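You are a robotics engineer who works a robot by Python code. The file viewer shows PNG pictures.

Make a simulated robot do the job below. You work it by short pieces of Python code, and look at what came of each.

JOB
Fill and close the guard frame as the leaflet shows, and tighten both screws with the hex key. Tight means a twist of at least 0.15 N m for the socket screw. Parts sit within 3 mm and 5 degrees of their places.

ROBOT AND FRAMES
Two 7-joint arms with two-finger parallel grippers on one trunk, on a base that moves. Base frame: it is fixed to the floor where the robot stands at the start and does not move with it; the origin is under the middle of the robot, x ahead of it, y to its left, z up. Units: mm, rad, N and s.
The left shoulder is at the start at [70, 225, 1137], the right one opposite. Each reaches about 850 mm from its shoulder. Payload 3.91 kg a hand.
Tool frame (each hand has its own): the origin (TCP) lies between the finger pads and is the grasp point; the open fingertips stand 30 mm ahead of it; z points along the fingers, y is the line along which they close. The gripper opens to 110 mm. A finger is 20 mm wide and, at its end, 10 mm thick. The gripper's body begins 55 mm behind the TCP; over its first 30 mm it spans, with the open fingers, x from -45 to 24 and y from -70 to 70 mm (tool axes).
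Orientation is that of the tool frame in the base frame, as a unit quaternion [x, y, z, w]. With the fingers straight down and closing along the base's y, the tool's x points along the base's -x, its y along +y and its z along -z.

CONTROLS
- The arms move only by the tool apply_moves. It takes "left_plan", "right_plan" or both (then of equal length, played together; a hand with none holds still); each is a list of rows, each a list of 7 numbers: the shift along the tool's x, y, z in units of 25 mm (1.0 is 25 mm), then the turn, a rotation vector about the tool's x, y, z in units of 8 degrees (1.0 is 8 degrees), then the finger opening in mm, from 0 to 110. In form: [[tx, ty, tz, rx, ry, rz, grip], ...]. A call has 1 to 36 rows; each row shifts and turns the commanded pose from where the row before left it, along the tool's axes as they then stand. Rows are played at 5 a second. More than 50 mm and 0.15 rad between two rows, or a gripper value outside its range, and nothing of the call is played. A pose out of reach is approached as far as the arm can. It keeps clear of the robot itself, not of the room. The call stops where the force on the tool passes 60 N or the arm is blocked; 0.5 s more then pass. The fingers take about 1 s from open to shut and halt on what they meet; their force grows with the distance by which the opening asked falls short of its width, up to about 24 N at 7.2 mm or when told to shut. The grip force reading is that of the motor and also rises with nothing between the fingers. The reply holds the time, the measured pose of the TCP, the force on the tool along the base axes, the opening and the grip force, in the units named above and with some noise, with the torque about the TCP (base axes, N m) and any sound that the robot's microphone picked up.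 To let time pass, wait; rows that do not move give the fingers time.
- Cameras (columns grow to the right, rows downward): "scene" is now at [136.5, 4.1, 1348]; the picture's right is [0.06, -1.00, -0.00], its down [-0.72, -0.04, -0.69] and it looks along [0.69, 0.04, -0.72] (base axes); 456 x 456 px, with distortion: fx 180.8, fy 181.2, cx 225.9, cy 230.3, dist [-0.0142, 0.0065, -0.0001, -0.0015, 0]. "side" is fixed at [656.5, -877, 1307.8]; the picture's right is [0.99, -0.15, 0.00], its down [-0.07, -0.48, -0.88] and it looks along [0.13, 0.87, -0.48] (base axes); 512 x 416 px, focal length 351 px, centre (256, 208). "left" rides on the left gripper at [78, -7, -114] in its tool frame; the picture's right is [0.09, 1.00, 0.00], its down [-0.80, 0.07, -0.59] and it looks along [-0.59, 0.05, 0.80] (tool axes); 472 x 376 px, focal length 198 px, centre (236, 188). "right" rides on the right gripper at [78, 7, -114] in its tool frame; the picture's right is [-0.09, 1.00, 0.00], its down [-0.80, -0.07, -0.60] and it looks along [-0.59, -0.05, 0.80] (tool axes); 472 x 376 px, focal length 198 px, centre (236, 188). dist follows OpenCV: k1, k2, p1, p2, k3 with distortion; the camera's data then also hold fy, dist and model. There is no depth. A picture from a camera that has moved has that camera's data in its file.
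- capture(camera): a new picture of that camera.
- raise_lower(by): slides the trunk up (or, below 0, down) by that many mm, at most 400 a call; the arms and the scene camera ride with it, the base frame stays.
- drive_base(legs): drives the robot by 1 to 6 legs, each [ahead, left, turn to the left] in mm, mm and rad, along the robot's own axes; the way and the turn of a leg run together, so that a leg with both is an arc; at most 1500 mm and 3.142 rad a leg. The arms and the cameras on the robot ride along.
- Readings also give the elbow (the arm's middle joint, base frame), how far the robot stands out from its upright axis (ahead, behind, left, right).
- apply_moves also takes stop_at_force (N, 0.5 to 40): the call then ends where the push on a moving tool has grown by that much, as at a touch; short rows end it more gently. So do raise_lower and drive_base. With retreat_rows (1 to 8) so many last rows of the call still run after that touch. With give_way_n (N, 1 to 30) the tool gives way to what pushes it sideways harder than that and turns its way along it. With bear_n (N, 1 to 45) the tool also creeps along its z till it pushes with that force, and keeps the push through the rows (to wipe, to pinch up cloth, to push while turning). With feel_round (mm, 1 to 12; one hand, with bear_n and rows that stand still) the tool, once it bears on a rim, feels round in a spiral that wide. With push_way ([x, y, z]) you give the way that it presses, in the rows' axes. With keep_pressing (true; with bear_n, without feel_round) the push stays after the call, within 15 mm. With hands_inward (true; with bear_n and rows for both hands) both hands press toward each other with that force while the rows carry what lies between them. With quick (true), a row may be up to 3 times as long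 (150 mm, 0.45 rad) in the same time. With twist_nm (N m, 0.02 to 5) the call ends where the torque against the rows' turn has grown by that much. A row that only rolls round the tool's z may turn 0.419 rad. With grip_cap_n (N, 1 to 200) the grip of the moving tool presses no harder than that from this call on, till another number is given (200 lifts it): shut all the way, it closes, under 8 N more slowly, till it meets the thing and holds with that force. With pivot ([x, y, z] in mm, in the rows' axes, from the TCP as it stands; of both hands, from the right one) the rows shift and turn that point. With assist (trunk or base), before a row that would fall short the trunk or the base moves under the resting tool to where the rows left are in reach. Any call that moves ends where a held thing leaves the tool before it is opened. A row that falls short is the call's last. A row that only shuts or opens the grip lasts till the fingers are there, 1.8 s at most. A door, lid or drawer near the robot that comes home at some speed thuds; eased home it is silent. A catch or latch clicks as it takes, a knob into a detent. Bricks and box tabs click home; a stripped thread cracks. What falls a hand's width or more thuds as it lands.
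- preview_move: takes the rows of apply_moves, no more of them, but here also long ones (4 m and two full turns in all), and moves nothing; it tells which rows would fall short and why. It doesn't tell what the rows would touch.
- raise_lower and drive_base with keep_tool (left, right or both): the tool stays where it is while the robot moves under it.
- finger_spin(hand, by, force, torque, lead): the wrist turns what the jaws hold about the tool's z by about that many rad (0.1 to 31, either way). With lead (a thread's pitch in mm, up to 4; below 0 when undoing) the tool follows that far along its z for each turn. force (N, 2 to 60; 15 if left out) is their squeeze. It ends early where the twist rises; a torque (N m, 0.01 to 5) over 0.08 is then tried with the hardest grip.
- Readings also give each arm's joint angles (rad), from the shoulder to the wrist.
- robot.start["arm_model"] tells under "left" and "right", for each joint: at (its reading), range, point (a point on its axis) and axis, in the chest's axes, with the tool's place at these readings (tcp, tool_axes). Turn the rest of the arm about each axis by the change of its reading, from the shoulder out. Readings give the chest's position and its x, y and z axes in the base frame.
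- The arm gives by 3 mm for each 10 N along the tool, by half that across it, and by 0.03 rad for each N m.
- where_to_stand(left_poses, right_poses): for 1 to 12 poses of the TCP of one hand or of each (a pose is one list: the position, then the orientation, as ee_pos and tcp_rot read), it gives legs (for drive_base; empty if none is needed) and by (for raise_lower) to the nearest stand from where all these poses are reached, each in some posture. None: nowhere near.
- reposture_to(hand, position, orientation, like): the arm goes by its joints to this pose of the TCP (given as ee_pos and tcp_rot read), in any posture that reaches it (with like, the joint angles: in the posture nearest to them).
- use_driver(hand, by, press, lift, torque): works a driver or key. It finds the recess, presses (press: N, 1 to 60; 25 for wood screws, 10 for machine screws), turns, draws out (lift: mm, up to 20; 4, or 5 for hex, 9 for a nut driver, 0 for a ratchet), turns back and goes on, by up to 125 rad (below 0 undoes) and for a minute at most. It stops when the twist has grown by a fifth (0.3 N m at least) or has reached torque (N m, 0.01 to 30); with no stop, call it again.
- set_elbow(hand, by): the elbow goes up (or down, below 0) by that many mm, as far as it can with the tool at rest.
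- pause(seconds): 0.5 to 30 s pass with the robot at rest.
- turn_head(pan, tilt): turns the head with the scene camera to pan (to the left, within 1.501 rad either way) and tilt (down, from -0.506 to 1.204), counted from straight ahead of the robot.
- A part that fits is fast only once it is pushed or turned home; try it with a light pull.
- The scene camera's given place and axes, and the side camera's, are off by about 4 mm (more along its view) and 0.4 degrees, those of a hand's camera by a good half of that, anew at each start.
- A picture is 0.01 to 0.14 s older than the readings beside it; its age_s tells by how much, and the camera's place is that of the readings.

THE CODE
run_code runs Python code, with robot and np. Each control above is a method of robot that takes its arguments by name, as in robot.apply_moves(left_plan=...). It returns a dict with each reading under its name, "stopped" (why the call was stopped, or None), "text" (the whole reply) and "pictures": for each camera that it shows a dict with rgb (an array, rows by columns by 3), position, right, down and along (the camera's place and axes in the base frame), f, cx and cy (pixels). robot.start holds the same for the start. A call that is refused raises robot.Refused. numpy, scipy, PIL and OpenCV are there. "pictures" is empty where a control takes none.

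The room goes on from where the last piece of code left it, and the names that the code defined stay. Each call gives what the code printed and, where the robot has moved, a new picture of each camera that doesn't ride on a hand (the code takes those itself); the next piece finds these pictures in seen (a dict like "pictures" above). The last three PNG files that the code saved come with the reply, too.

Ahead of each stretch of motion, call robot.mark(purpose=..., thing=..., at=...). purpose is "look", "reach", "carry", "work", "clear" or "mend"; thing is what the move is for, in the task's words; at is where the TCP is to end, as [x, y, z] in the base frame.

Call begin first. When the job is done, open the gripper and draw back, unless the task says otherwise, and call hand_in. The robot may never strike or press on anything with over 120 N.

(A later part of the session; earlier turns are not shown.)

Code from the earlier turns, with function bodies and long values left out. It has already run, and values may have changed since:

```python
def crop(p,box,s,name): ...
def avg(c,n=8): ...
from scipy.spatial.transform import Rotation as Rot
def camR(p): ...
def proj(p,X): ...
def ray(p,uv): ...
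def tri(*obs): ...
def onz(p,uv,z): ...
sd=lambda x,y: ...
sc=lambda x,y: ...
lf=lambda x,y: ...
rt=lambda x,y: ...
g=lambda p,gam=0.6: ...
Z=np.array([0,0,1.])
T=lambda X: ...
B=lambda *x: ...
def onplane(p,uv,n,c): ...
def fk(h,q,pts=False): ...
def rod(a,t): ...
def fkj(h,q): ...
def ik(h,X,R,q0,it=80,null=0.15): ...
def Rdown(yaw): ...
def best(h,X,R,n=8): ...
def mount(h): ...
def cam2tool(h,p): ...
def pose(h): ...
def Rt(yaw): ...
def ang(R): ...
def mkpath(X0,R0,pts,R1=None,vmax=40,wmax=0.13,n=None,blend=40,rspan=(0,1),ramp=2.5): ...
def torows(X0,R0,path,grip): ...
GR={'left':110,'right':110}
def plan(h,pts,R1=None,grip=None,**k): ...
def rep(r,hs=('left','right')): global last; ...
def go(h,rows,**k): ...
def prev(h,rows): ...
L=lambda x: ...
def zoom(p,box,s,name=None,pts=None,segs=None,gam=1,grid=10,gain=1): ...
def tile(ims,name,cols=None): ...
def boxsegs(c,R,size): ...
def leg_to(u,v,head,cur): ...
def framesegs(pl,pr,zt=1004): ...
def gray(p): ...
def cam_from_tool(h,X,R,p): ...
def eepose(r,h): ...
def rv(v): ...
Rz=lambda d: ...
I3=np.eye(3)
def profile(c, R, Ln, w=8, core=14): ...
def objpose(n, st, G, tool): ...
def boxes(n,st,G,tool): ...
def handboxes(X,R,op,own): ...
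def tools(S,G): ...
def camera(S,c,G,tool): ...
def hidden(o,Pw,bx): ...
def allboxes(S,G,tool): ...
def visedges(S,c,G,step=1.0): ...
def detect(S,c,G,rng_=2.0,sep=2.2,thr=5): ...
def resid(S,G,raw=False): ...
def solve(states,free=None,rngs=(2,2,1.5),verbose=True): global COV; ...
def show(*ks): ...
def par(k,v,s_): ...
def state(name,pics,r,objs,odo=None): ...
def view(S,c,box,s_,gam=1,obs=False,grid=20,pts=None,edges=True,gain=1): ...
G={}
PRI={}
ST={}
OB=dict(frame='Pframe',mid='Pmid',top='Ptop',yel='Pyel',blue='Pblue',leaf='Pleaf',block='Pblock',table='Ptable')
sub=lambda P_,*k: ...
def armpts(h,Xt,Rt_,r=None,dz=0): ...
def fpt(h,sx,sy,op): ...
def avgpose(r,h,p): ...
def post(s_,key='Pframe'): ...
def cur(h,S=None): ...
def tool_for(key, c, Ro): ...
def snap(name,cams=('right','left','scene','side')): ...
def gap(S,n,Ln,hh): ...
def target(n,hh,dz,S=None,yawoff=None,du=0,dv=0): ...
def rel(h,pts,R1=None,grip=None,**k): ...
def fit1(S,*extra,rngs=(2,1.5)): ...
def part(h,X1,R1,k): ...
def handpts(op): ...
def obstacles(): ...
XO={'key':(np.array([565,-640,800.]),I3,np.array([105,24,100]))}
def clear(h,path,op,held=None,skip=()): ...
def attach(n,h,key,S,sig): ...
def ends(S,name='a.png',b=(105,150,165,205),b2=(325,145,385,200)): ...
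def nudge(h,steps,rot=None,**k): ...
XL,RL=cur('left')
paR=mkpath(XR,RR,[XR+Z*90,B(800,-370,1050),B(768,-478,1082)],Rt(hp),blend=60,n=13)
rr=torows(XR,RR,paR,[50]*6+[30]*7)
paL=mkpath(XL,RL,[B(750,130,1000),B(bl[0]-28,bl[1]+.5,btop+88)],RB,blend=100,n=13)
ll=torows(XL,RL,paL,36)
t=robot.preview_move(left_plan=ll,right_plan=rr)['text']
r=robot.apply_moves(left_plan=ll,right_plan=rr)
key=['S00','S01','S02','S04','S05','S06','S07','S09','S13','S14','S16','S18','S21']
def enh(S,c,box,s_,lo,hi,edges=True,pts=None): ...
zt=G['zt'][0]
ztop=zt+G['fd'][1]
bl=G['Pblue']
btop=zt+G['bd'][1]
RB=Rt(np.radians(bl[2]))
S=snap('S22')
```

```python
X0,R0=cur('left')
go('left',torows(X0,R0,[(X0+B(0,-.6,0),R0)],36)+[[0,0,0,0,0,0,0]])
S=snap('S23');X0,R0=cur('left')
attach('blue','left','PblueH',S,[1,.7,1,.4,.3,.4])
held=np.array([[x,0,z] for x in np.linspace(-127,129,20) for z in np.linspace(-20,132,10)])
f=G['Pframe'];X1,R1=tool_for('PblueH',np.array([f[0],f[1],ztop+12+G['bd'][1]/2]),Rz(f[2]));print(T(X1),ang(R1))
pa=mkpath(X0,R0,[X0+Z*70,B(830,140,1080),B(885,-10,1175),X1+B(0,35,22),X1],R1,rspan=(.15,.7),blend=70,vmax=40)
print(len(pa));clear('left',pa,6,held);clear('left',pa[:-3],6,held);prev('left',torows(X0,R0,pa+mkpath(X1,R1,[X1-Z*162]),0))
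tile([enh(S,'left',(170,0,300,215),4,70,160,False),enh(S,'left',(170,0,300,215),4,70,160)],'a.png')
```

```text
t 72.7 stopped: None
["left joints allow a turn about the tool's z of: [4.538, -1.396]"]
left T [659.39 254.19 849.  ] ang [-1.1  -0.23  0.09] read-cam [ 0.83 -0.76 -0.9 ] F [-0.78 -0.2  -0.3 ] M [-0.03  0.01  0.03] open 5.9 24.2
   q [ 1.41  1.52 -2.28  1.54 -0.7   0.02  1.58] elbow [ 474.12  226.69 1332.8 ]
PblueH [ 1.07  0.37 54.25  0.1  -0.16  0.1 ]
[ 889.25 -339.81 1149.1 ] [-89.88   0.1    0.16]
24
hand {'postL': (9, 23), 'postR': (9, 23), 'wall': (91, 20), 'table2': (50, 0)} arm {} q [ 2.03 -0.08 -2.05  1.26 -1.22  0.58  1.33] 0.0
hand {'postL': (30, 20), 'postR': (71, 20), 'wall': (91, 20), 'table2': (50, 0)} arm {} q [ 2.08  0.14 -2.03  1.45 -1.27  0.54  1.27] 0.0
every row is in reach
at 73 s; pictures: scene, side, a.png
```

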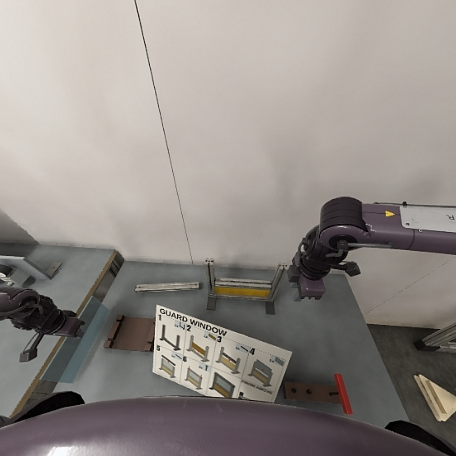

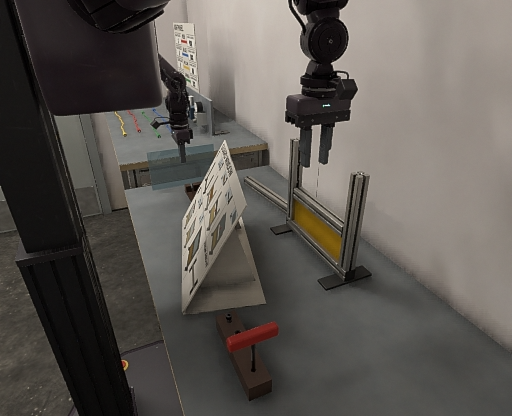

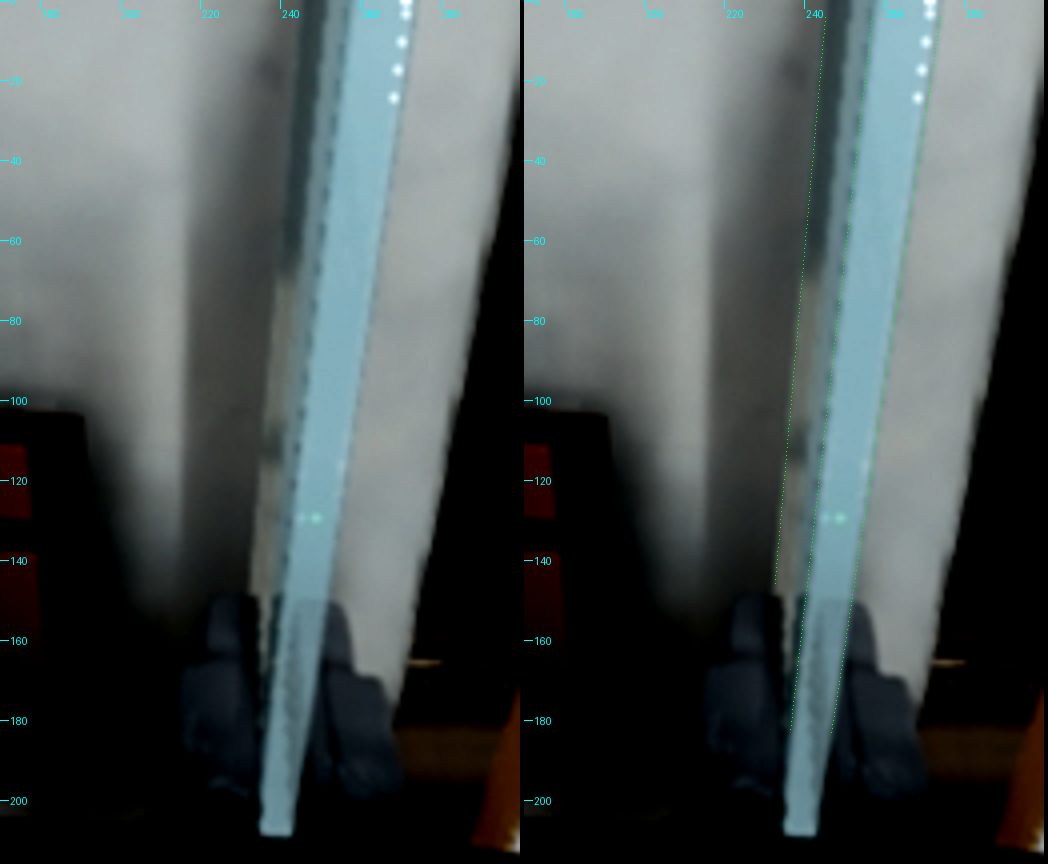

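```python
robot.mark(purpose='carry',thing='clear panel',at=L(X1-Z*160))
go('left',torows(X0,R0,pa,0))
S=snap('S24');fit1(S,'PblueH','bd',rngs=(2.5,2,1.5));show('PblueH','bd','S24left','S24right');gap(S,'blue',*G['bd'][:2])
def ends2(S,name='a.png',c='right',b=(70,130,145,210),b2=(280,70,380,185)):
    tile([view(S,c,b,8,edges=False),view(S,c,b,8,obs=True),view(S,'side',b2,6,edges=False,gain=1.3),view(S,'side',b2,6,obs=True,gain=1.3)],name,2)
ends2(S);view(S,'left',(140,0,330,215),5,obs=True).save('b.png')
```

```text
t 78.7 stopped: None
["left joints allow a turn about the tool's z of: [2.793, -1.745]"]
left T [ 889.72 -345.   1150.41] ang [-90.02   0.14   0.45] read-cam [ 0.13  0.43 -0.81] F [ 0.48 -1.27 -3.7 ] M [ 0.   -0.02 -0.01] open 5.9 24.5
   q [ 2.02 -0.07 -2.01  1.27 -1.25  0.55  1.33] elbow [ 718.74 -107.18 1471.7 ]
S24 {'right': (498, 0.34), 'left': (420, 0.18), 'scene': (215, 0.17), 'side': (685, 0.26)}
PblueH [ 1.61  0.32 53.47  0.23 -0.19 -0.03] +- [0.51 0.17 0.71 0.1  0.22 0.13]
bd [252.89 151.88   6.  ] +- [0.81 1.58 0.01]
S24left [ 0.24  0.14  0.45 -0.04 -0.08  0.01] +- [0.31 0.43 0.37 0.07 0.05 0.06]
S24right [-0.81 -0.59  0.06  0.01  0.06  0.01] +- [0.22 0.23 0.18 0.06 0.05 0.07]
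ends rel. frame top centre: L [  0.39 122.63  14.76] R [   0.89 -130.26   13.87] lean [ 0.09 -0.2 ]
at 79 s; pictures: scene, side, a.png, b.png
```

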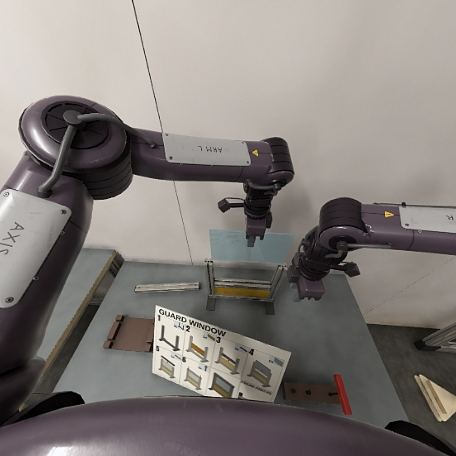

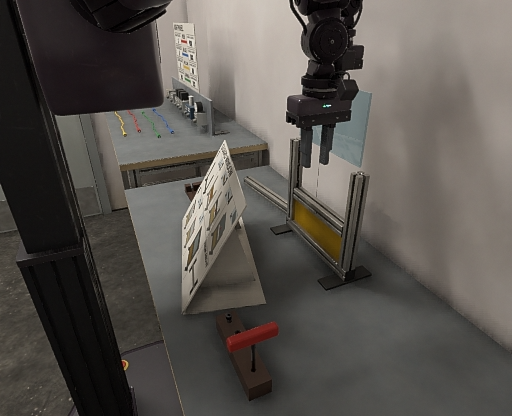

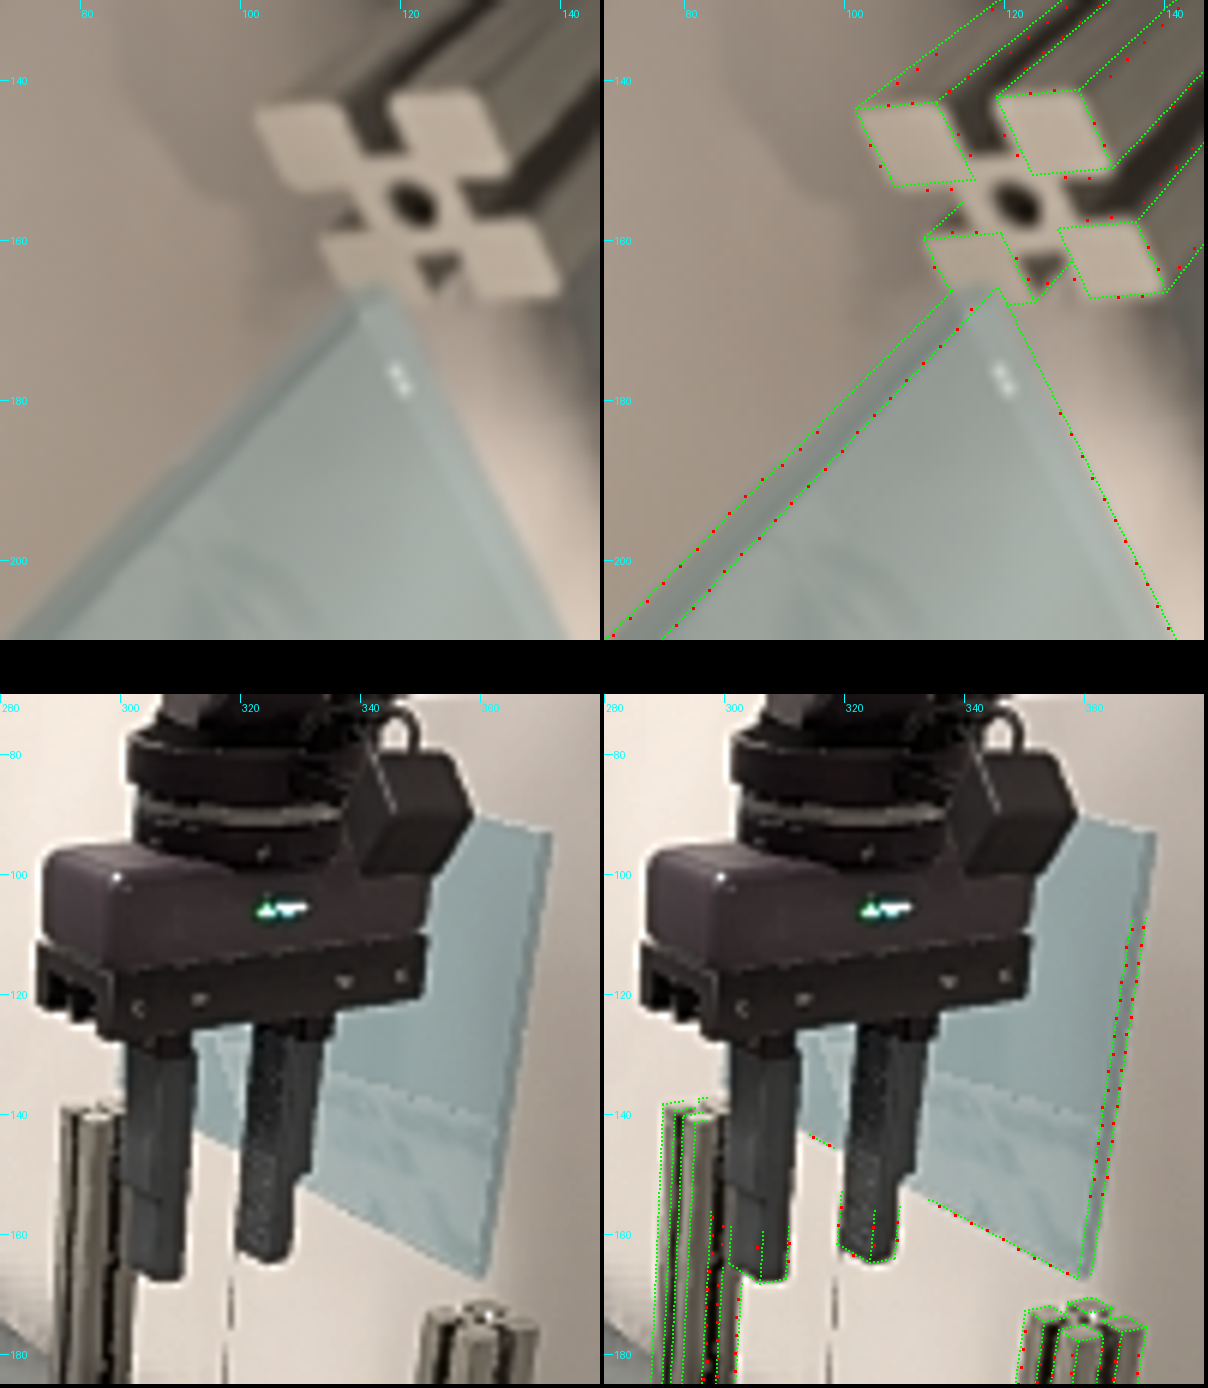

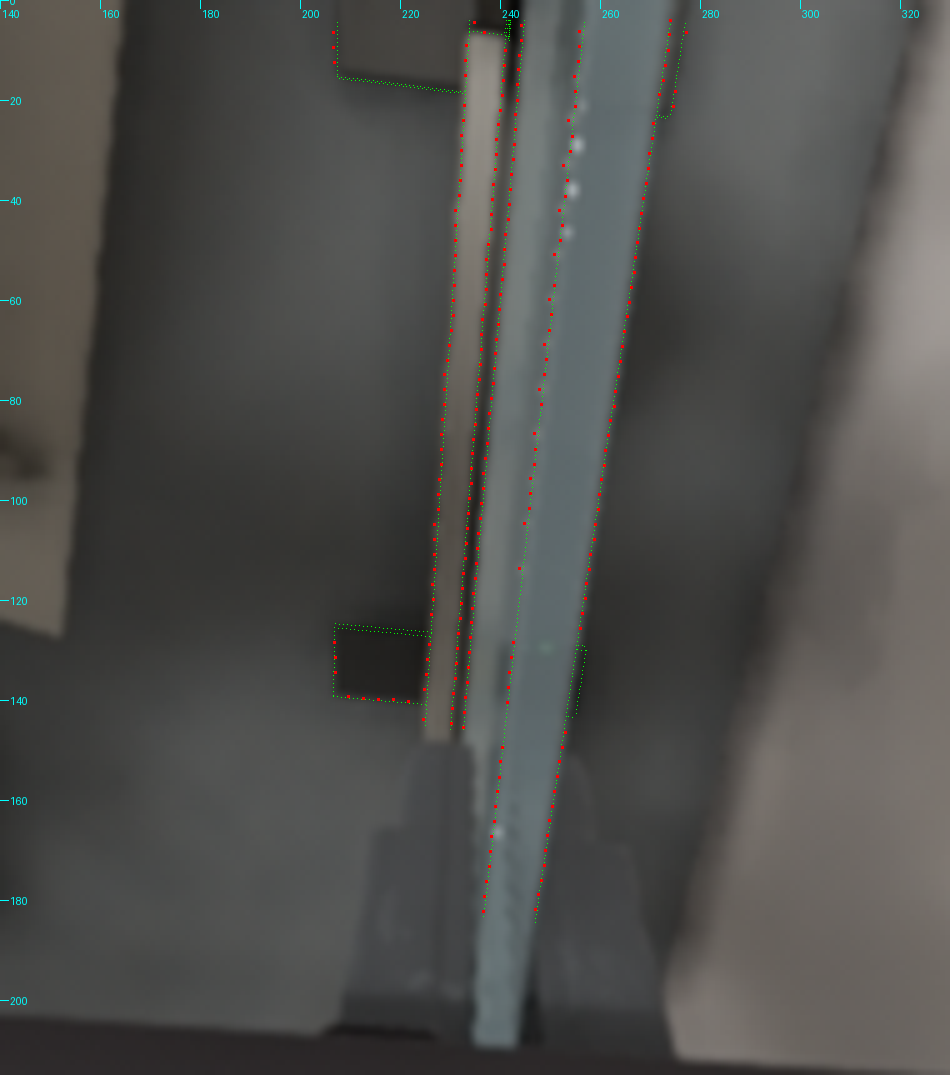

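```python
def partb(h,n,hh,dz,kp,kr,**k):
    # partial correction about the part's bottom centre
    S=list(ST.values())[-1];X0,R0=cur(h);X1,R1=target(n,hh,dz,**k);g=G[S['objs'][n][1]];t=g[:3]+rv(g[3:])@[0,0,hh/2]
    b0=X0+R0@t;b1=X1+R1@t;b=b0+(b1-b0)*[kp,kp,1];R=Rot.from_rotvec(kr*Rot.from_matrix(R1@R0.T).as_rotvec()).as_matrix()@R0
    return b-R@t,R
X1,R1=partb('left','blue',G['bd'][1],3.5,.9,.6)
go('left',rel('left',[X1],R1,n=3))
S=snap('S25');fit1(S);gap(S,'blue',*G['bd'][:2]);ends2(S)
```

```text
t 79.8 stopped: None
["left joints allow a turn about the tool's z of: [2.967, -1.745]"]
left T [ 887.68 -340.06 1138.23] ang [-90.    -0.     0.49] read-cam [ 0.47 -0.52  0.87] F [-0.17  0.88 -3.1 ] M [ 0.01  0.02 -0.01] open 5.9 24.3
   q [ 2.   -0.05 -2.01  1.3  -1.24  0.52  1.34] elbow [ 723.98  -99.8  1466.7 ]
S25 {'right': (488, 0.35), 'left': (315, 0.21), 'scene': (219, 0.17), 'side': (687, 0.26)}
ends rel. frame top centre: L [ -1.25 127.06   3.83] R [  -0.89 -125.82    2.95] lean [ 0.08 -0.2 ]
at 80 s; pictures: scene, side, a.png
```

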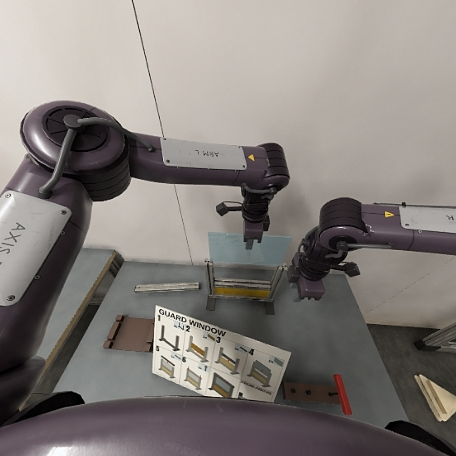

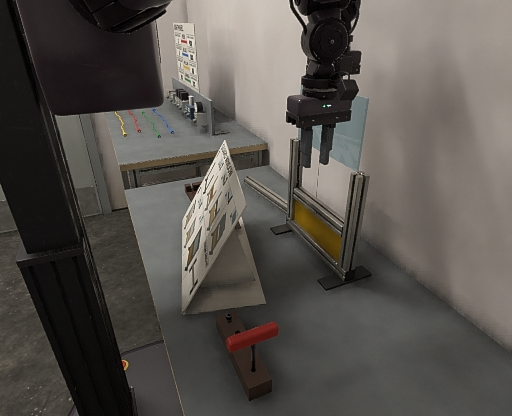

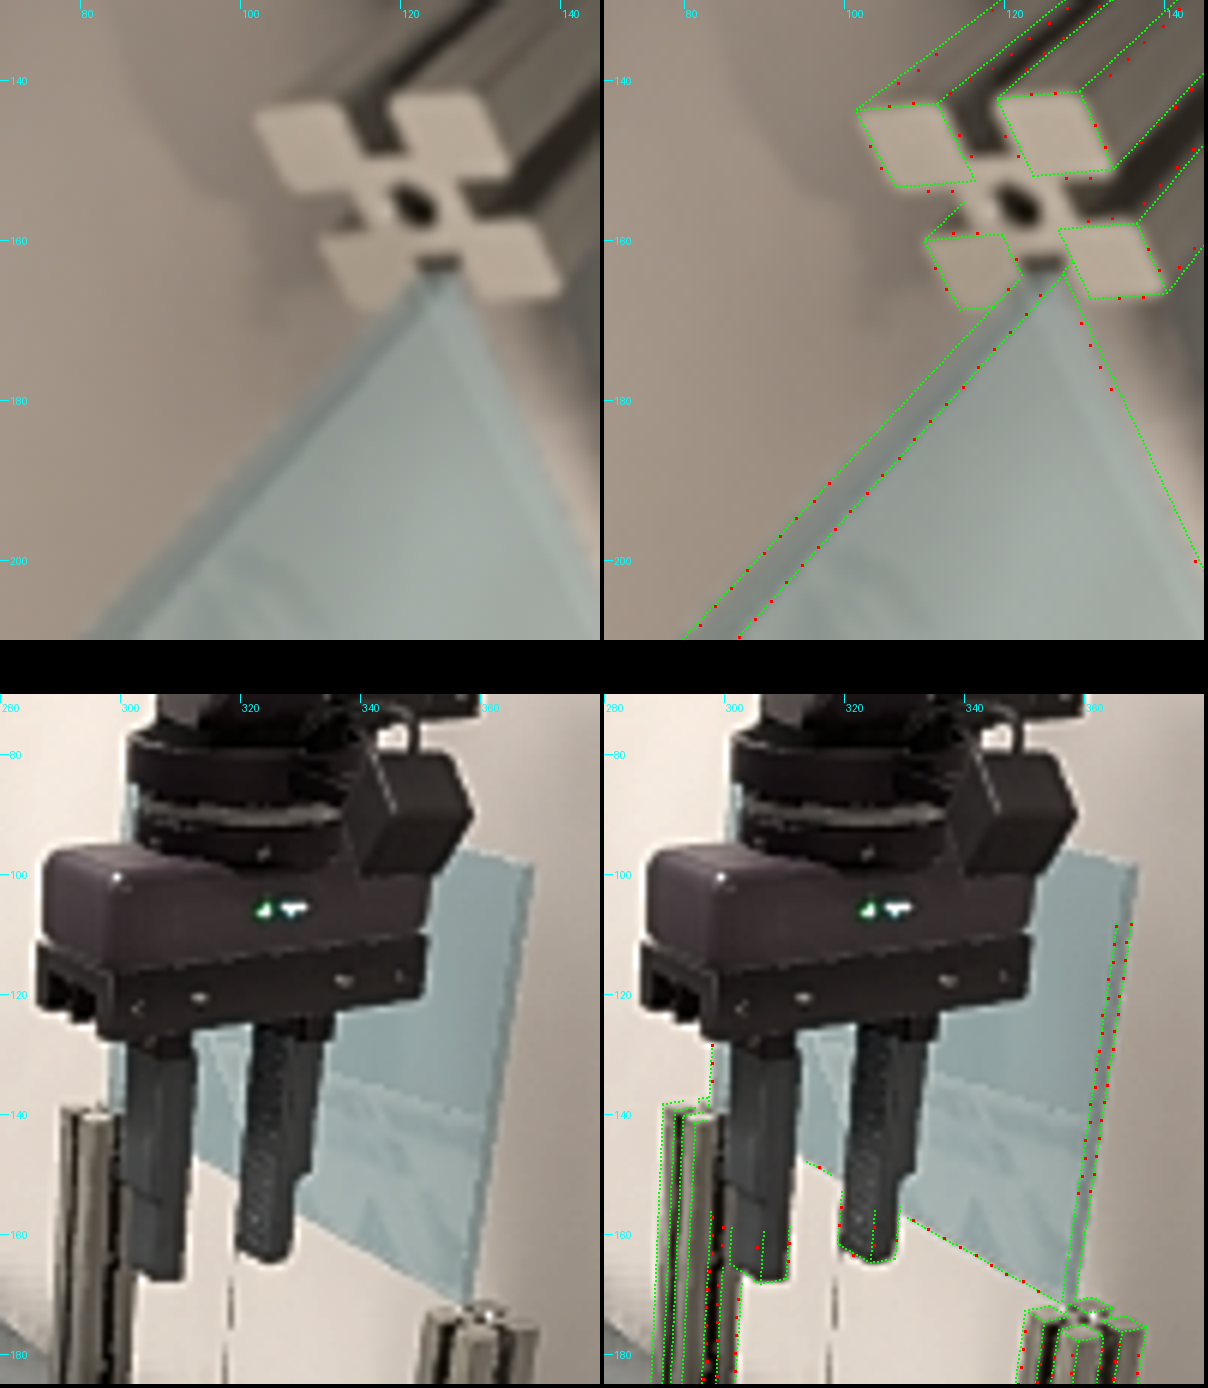

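```python
nudge('left',[(.9,-.4,-d) for d in [1,2.5,4.5,7,10,14,19,24,29]],stop_at_force=4.5)
S=snap('S26');fit1(S);gap(S,'blue',*G['bd'][:2]);ends2(S)
```

```text
t 82.0 stopped: None
["left joints allow a turn about the tool's z of: [4.712, -1.745]"]
left T [ 890.3  -339.47 1108.73] ang [-90.07   0.06   0.43] read-cam [-0.78  0.48  0.97] F [ 0.46 -0.23 -3.2 ] M [-0.06  0.03  0.02] open 5.9 24.1
   q [ 1.94 -0.05 -2.03  1.3  -1.21  0.47  1.35] elbow [ 728.72 -100.68 1451.2 ]
S26 {'right': (495, 0.35), 'left': (342, 0.2), 'scene': (218, 0.15), 'side': (677, 0.25)}
ends rel. frame top centre: L [  0.01 128.32 -26.15] R [   0.34 -124.57  -26.41] lean [ 0.06 -0.06]
at 82 s; pictures: scene, side, a.png
```

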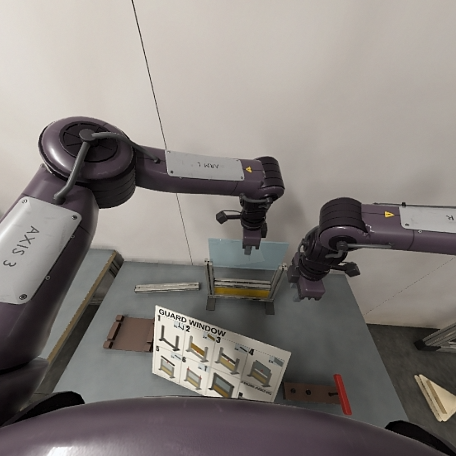

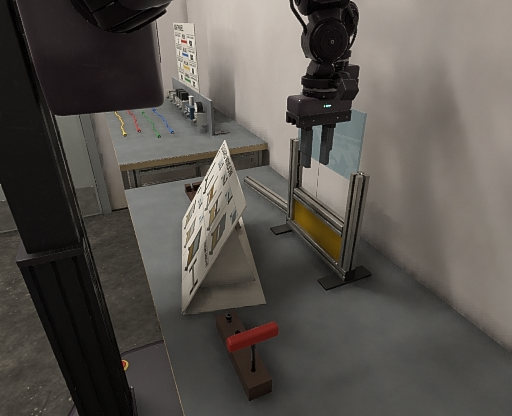

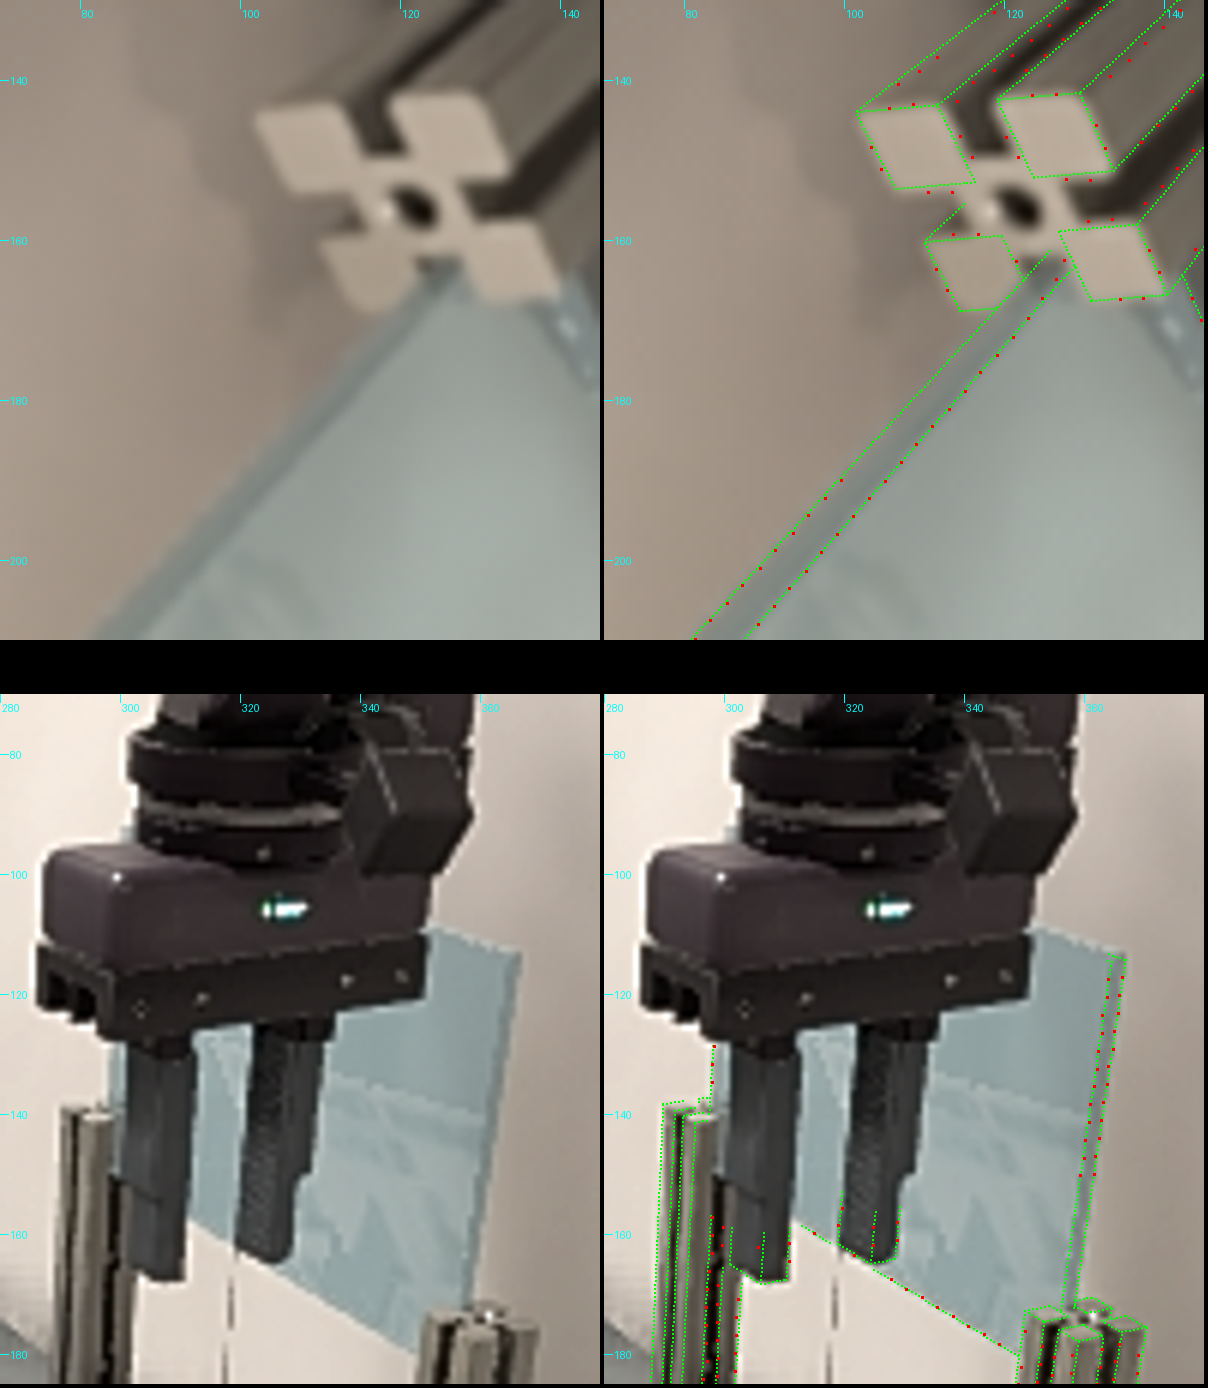

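```python
nudge('left',[(-.15,-1.6,-d) for d in [4,10]+list(np.linspace(20,108,10))+[112,115,117,119,121,123,125,127,129]],stop_at_force=9)
S=snap('S27');fit1(S);gap(S,'blue',*G['bd'][:2]);ends2(S,b2=(280,130,380,245))
```

```text
t 88.5 stopped: stopped in row 21 (left hand): the force on the tool changed by as much as was asked; the commanded pose now lies on the row's line, as far along as the tool got
["left joints allow a turn about the tool's z of: [4.712, -1.92]", "stopped in row 21 (left hand): the force on the tool changed by as much as was asked; the commanded pose now lies on the row's line, as far along as the tool got"]
left T [ 889.06 -341.43  988.53] ang [-90.09  -0.04   0.34] read-cam [ 0.62  0.74 -0.53] F [-0.76 -1.24  0.4 ] M [-0.06  0.1  -0.02] open 5.9 24.7
   q [ 1.7  -0.12 -2.15  1.18 -1.06  0.33  1.34] elbow [ 743.15 -118.02 1380.4 ]
S27 {'right': (435, 0.36), 'left': (238, 0.2), 'scene': (196, 0.18), 'side': (638, 0.27)}
ends rel. frame top centre: L [   0.54  126.02 -147.14] R [   0.76 -126.86 -147.56] lean [ 0.22 -0.09]
at 89 s; pictures: scene, side, a.png
```

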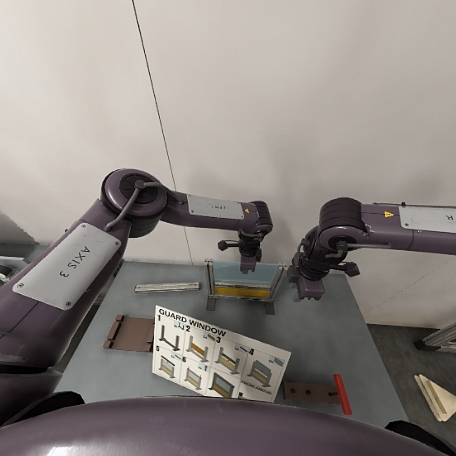

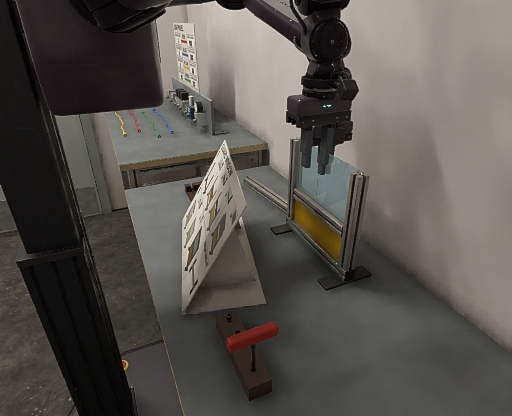

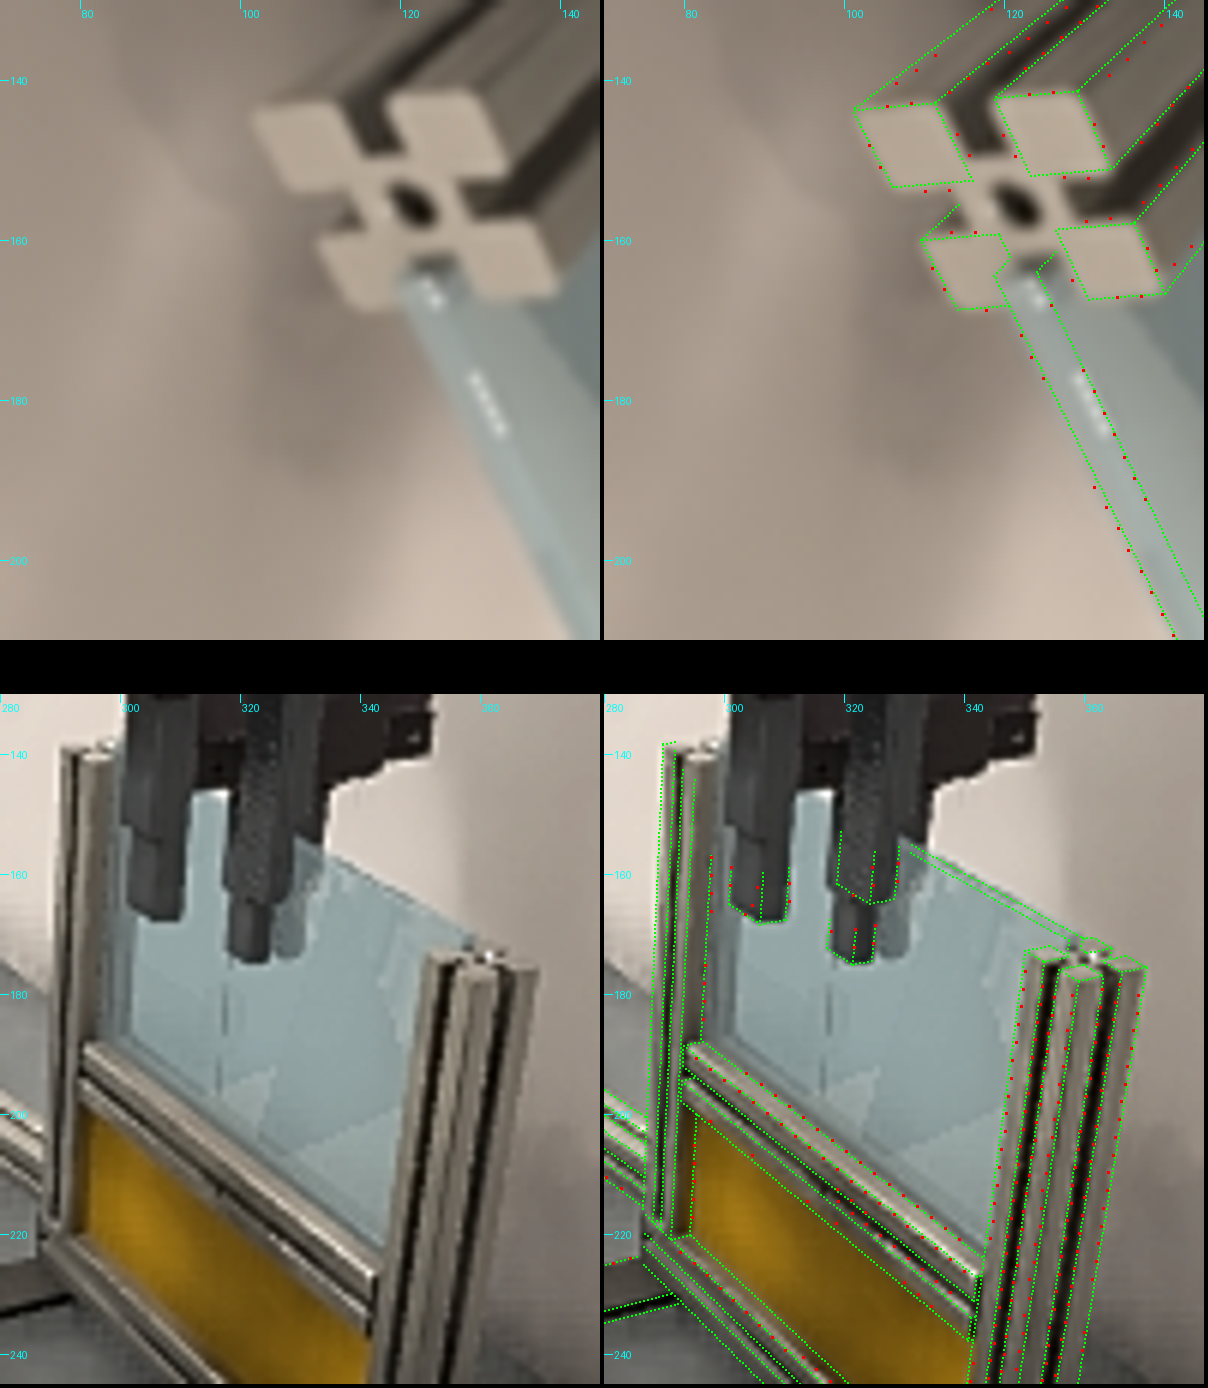

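```python
tb=G['Ptop'];RTb=Rt(np.radians(tb[2]-180));X0,R0=cur('left')
XO['yel']=(np.array([890,-338,880.]),I3,np.array([6,253,262]))
pv=B(tb[0],tb[1],948)+RTb[:,0]*42
pa=mkpath(X0,R0,[X0+Z*85,B(900,-130,1075),pv],RTb,blend=45,vmax=42)
pb=mkpath(pv,RTb,[B(tb[0],tb[1],820),B(tb[0],tb[1],zt+34)])
print(len(pa));clear('left',pa+pb,56);t=robot.preview_move(left_plan=torows(X0,R0,pa+pb,56))['text'];print(t);assert 'every row' in t
robot.mark(purpose='clear',thing='clear panel',at=L(X0+Z*85))
r=go('left',[[0,0,0,0,0,0,30]]);assert r['left_opening']>24
robot.mark(purpose='reach',thing='top bar',at=L(B(tb[0],tb[1],zt+34)))
go('left',torows(X0,R0,pa,56))
par('PblueF',[889.9,-338.8,ztop-147.3+76,0,0,90],[.7,1,2,.3,.3,.2]);OB['blue']='PblueF'
S=snap('S28');fit1(S,'Ptop','PblueF');show('Ptop','PblueF','S28left');gap(S,'blue',*G['bd'][:2])
tile([view(S,'left',(170,0,300,220),5,edges=False,gam=.7),view(S,'left',(170,0,300,220),5,gam=.7)],'a.png')
```

```text
14
hand {'postL': (37, 5), 'postR': (86, 0), 'leaf': (112, 11), 'wall': (71, 18), 'yel': (25, 0)} arm {'leaf': 95, 'wall': 95} q [ 1.02  0.41 -1.86  0.59 -0.87  0.1   0.42] 0.26
every row is in reach
t 89.4 stopped: None
["left joints allow a turn about the tool's z of: [4.712, -1.92]"]
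left T [ 889.24 -340.37  986.76] ang [-90.15  -0.12   0.31] read-cam [-0.51  0.77 -0.06] F [0.04 0.51 0.3 ] M [-0.01  0.04 -0.03] open 29.9 0.0
   q [ 1.7  -0.12 -2.15  1.18 -1.06  0.33  1.34] elbow [ 739.77 -119.37 1377.3 ]
t 93.1 stopped: None
["left joints allow a turn about the tool's z of: [3.84, -2.443]"]
left T [899.97  56.65 947.95] ang [-82.9    0.27  -0.21] read-cam [-1.05  0.16 -0.15] F [ 0.   0.  -0.3] M [ 0.03 -0.02  0.  ] open 55.9 0.0
   q [ 1.64  0.84 -2.17  1.38 -1.03  0.14  0.69] elbow [ 661.51  142.44 1352.9 ]
S28 {'right': (441, 0.34), 'left': (283, 0.21), 'scene': (191, 0.17), 'side': (648, 0.27)}
Ptop [906.85  17.12  97.1 ] +- [0.42 0.64 0.16]
PblueF [ 890.   -338.36  937.03    0.02    0.08   89.99] +- [0.6  0.66 1.1  0.29 0.27 0.19]
S28left [ 0.39  0.18  0.07  0.14  0.04 -0.09] +- [0.43 0.54 0.48 0.1  0.08 0.11]
ends rel. frame top centre: L [   0.32  126.57 -145.82] R [   0.2  -126.32 -145.49] lean [0.02 0.08]
at 93 s; pictures: scene, side, a.png
```

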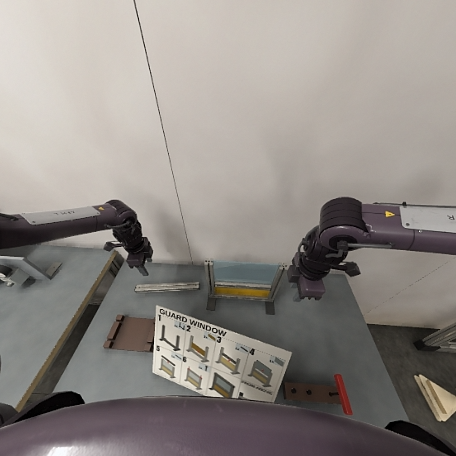

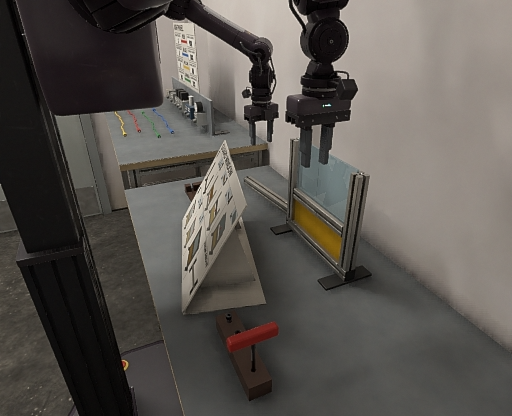

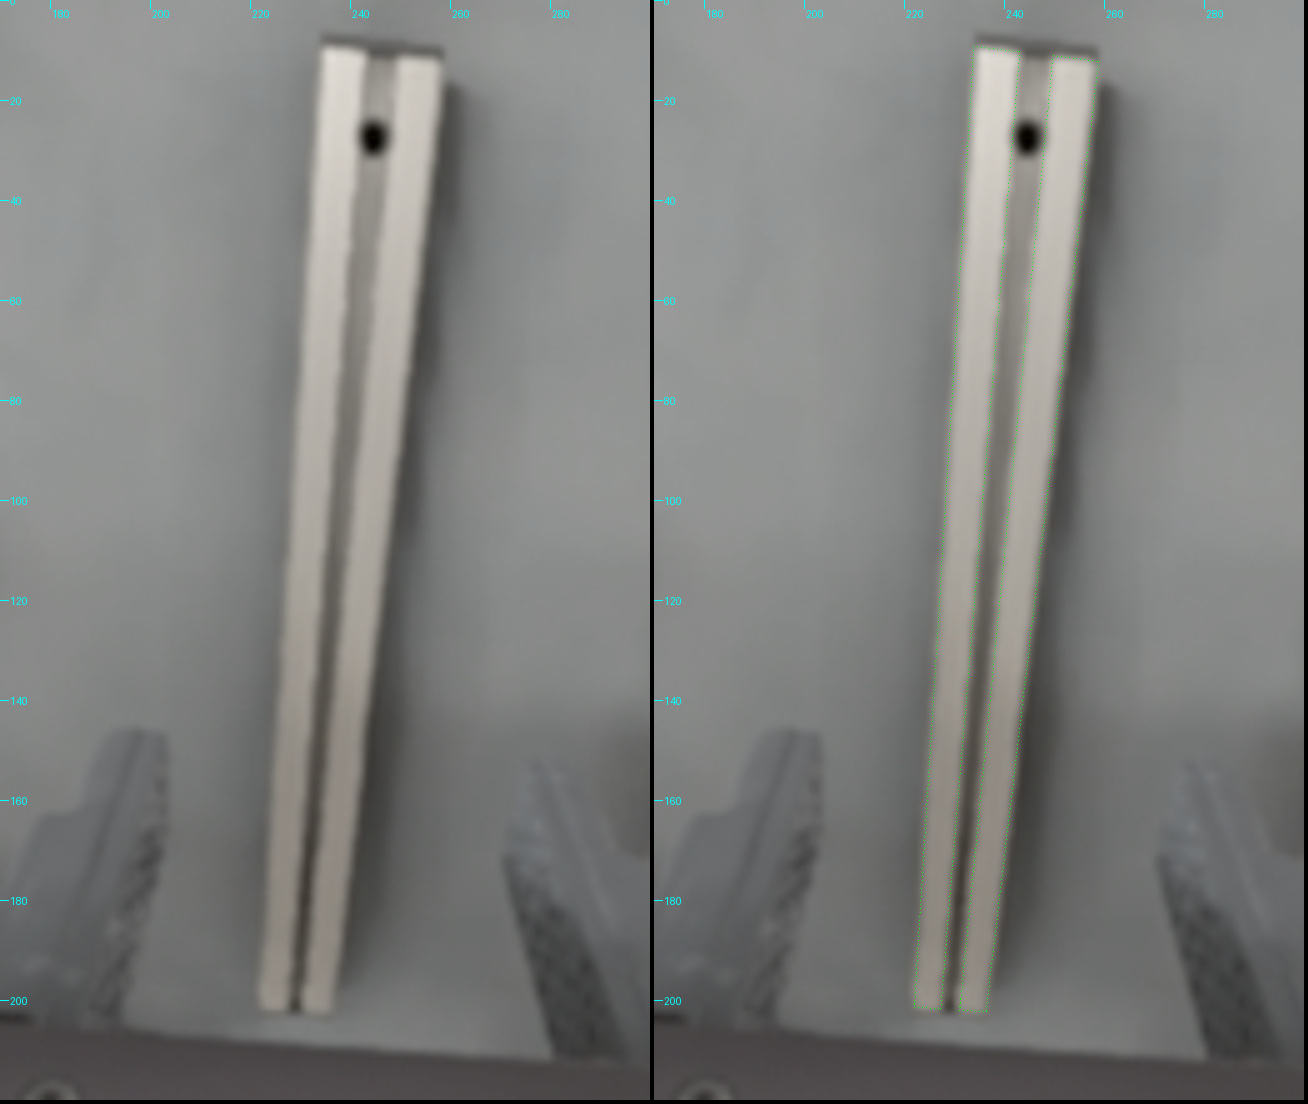

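```python
def camS(S,c): return camera(S,c,G,tools(S,G))
p=camS(S,'left');c,R=objpose('top','Ptop',G,None)
for n,uv,z in [('hole',(244.7,27.5),23),('end',(246.3,10.3),30),('cap',(246.5,7.9),29),('far',(229,202),30)]: print(n,R.T@(onz(p,uv,zt+z)-c))
p=camS(ST['S06'],'left')
for uv in[(329.3,87.6),(218.5,125.4)]: print(R.T@(onz(p,uv,zt+23)-c))
tb=G['Ptop'];RTb=Rt(np.radians(tb[2]-180))
go('left',rel('left',[B(tb[0],tb[1],830),B(tb[0],tb[1],zt+35.5)],RTb,56,vmax=30))
S=snap('S29');fit1(S);show('S29left');X0,R0=cur('left');print(T(X0),ang(R0),R.T@(T(X0)-c))
view(S,'left',(86,0,386,225),3,gam=.7).save('a.png')
```

```text
hole [134.72   0.13   8.  ]
end [150.41   0.29  15.  ]
cap [152.65   0.28  14.  ]
far [-150.3     0.51   15.  ]
[133.05  -0.78   8.  ]
[-139.36   -0.92    8.  ]
t 95.9 stopped: None
["left joints allow a turn about the tool's z of: [3.84, -6.283]"]
left T [907.07  16.37 753.82] ang [-82.8   -0.14   0.25] read-cam [ 0.69  0.8  -1.72] F [0.69 1.37 0.5 ] M [ 0.01 -0.03 -0.02] open 55.9 0.1
   q [ 1.12  0.41 -2.15  0.7  -0.74  0.23  0.65] elbow [ 694.21   34.04 1217.3 ]
S29 {'right': (445, 0.37), 'left': (268, 0.31), 'scene': (190, 0.16), 'side': (645, 0.26)}
S29left [ 0.21 -0.03 -0.36 -0.01  0.   -0.04] +- [0.13 0.58 0.44 0.12 0.12 0.09]
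[907.62  16.73 752.6 ] [-82.89  -0.15   0.2 ] [-0.48 -0.72 19.41]
at 96 s; pictures: scene, side, a.png
```

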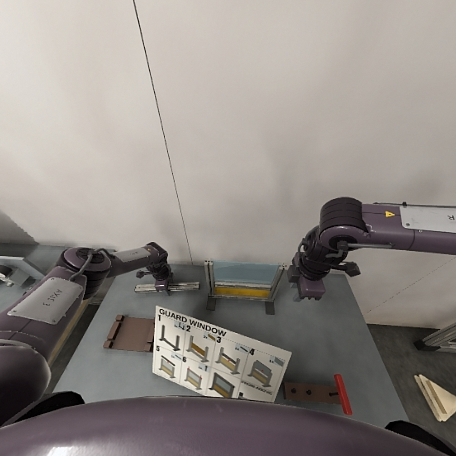

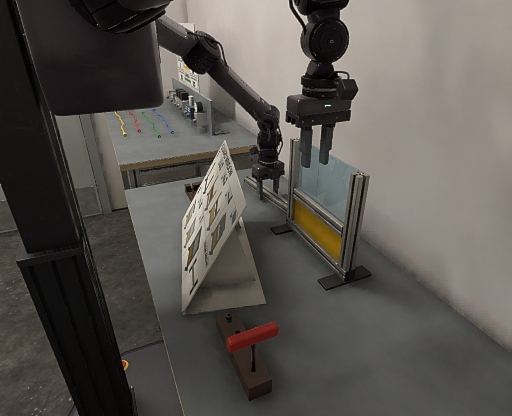

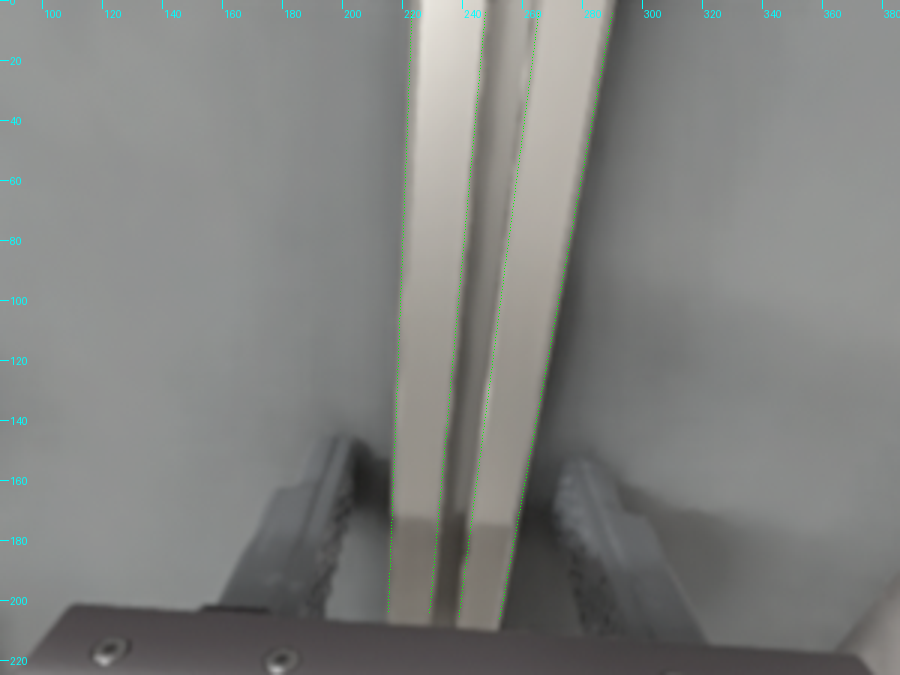

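```python
r=go('left',[[0,0,0,0,0,0,0]]);assert 26<r['left_opening']<32
S=snap('S30');fit1(S);X0,R0=cur('left')
attach('top','left','PtopH',S,[.8,.7,1,.15,.4,.4]);G['PtopH'][3]=0;PRI['PtopH'][0][3]=0
held=np.array([[x,y,z] for x in np.linspace(-153,153,24) for y in(-15,15) for z in(4,35)])
f=G['Pframe'];X1,R1=tool_for('PtopH',np.array([f[0],f[1],ztop+15+16]),Rz(f[2]));print(T(X1),ang(R1))
pa=mkpath(X0,R0,[X0+Z*80,B(895,25,1095),X1+B(0,45,30),X1],R1,rspan=(.15,.7),blend=65,vmax=42)
print(len(pa));clear('left',pa,30,held);clear('left',pa[:-3],30,held)
t=robot.preview_move(left_plan=torows(X0,R0,pa,0))['text'];print(t)
```

```text
t 98.0 stopped: None
["left joints allow a turn about the tool's z of: [3.84, -6.283]"]
left T [907.09  17.07 752.04] ang [-82.94  -0.26   0.22] read-cam [ 0.25  0.1  -0.44] F [ 0.6  -0.47  0.6 ] M [-0.03 -0.03 -0.01] open 29.8 23.9
   q [ 1.12  0.41 -2.15  0.7  -0.74  0.23  0.65] elbow [ 694.21   34.04 1217.3 ]
S30 {'right': (447, 0.38), 'left': (243, 0.25), 'scene': (187, 0.17), 'side': (643, 0.27)}
PtopH [-0.04  0.26 18.53 -0.21 -0.26 -0.01]
[ 889.46 -338.63 1056.28] [-89.99  -0.     0.26]
19
hand {'postL': (14, 18), 'postR': (12, 18), 'leaf': (105, 4), 'wall': (71, 0), 'yel': (15, 18)} arm {'leaf': 107, 'wall': 95} q [ 1.77 -0.06 -1.99  1.22 -1.23  0.33  1.29] 0.03
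hand {'postL': (42, 15), 'postR': (59, 15), 'leaf': (105, 4), 'wall': (71, 0), 'yel': (40, 15)} arm {'leaf': 107, 'wall': 95} q [ 1.83  0.19 -1.95  1.43 -1.28  0.29  1.23] 0.03
every row is in reach
at 98 s; pictures: scene, side
```

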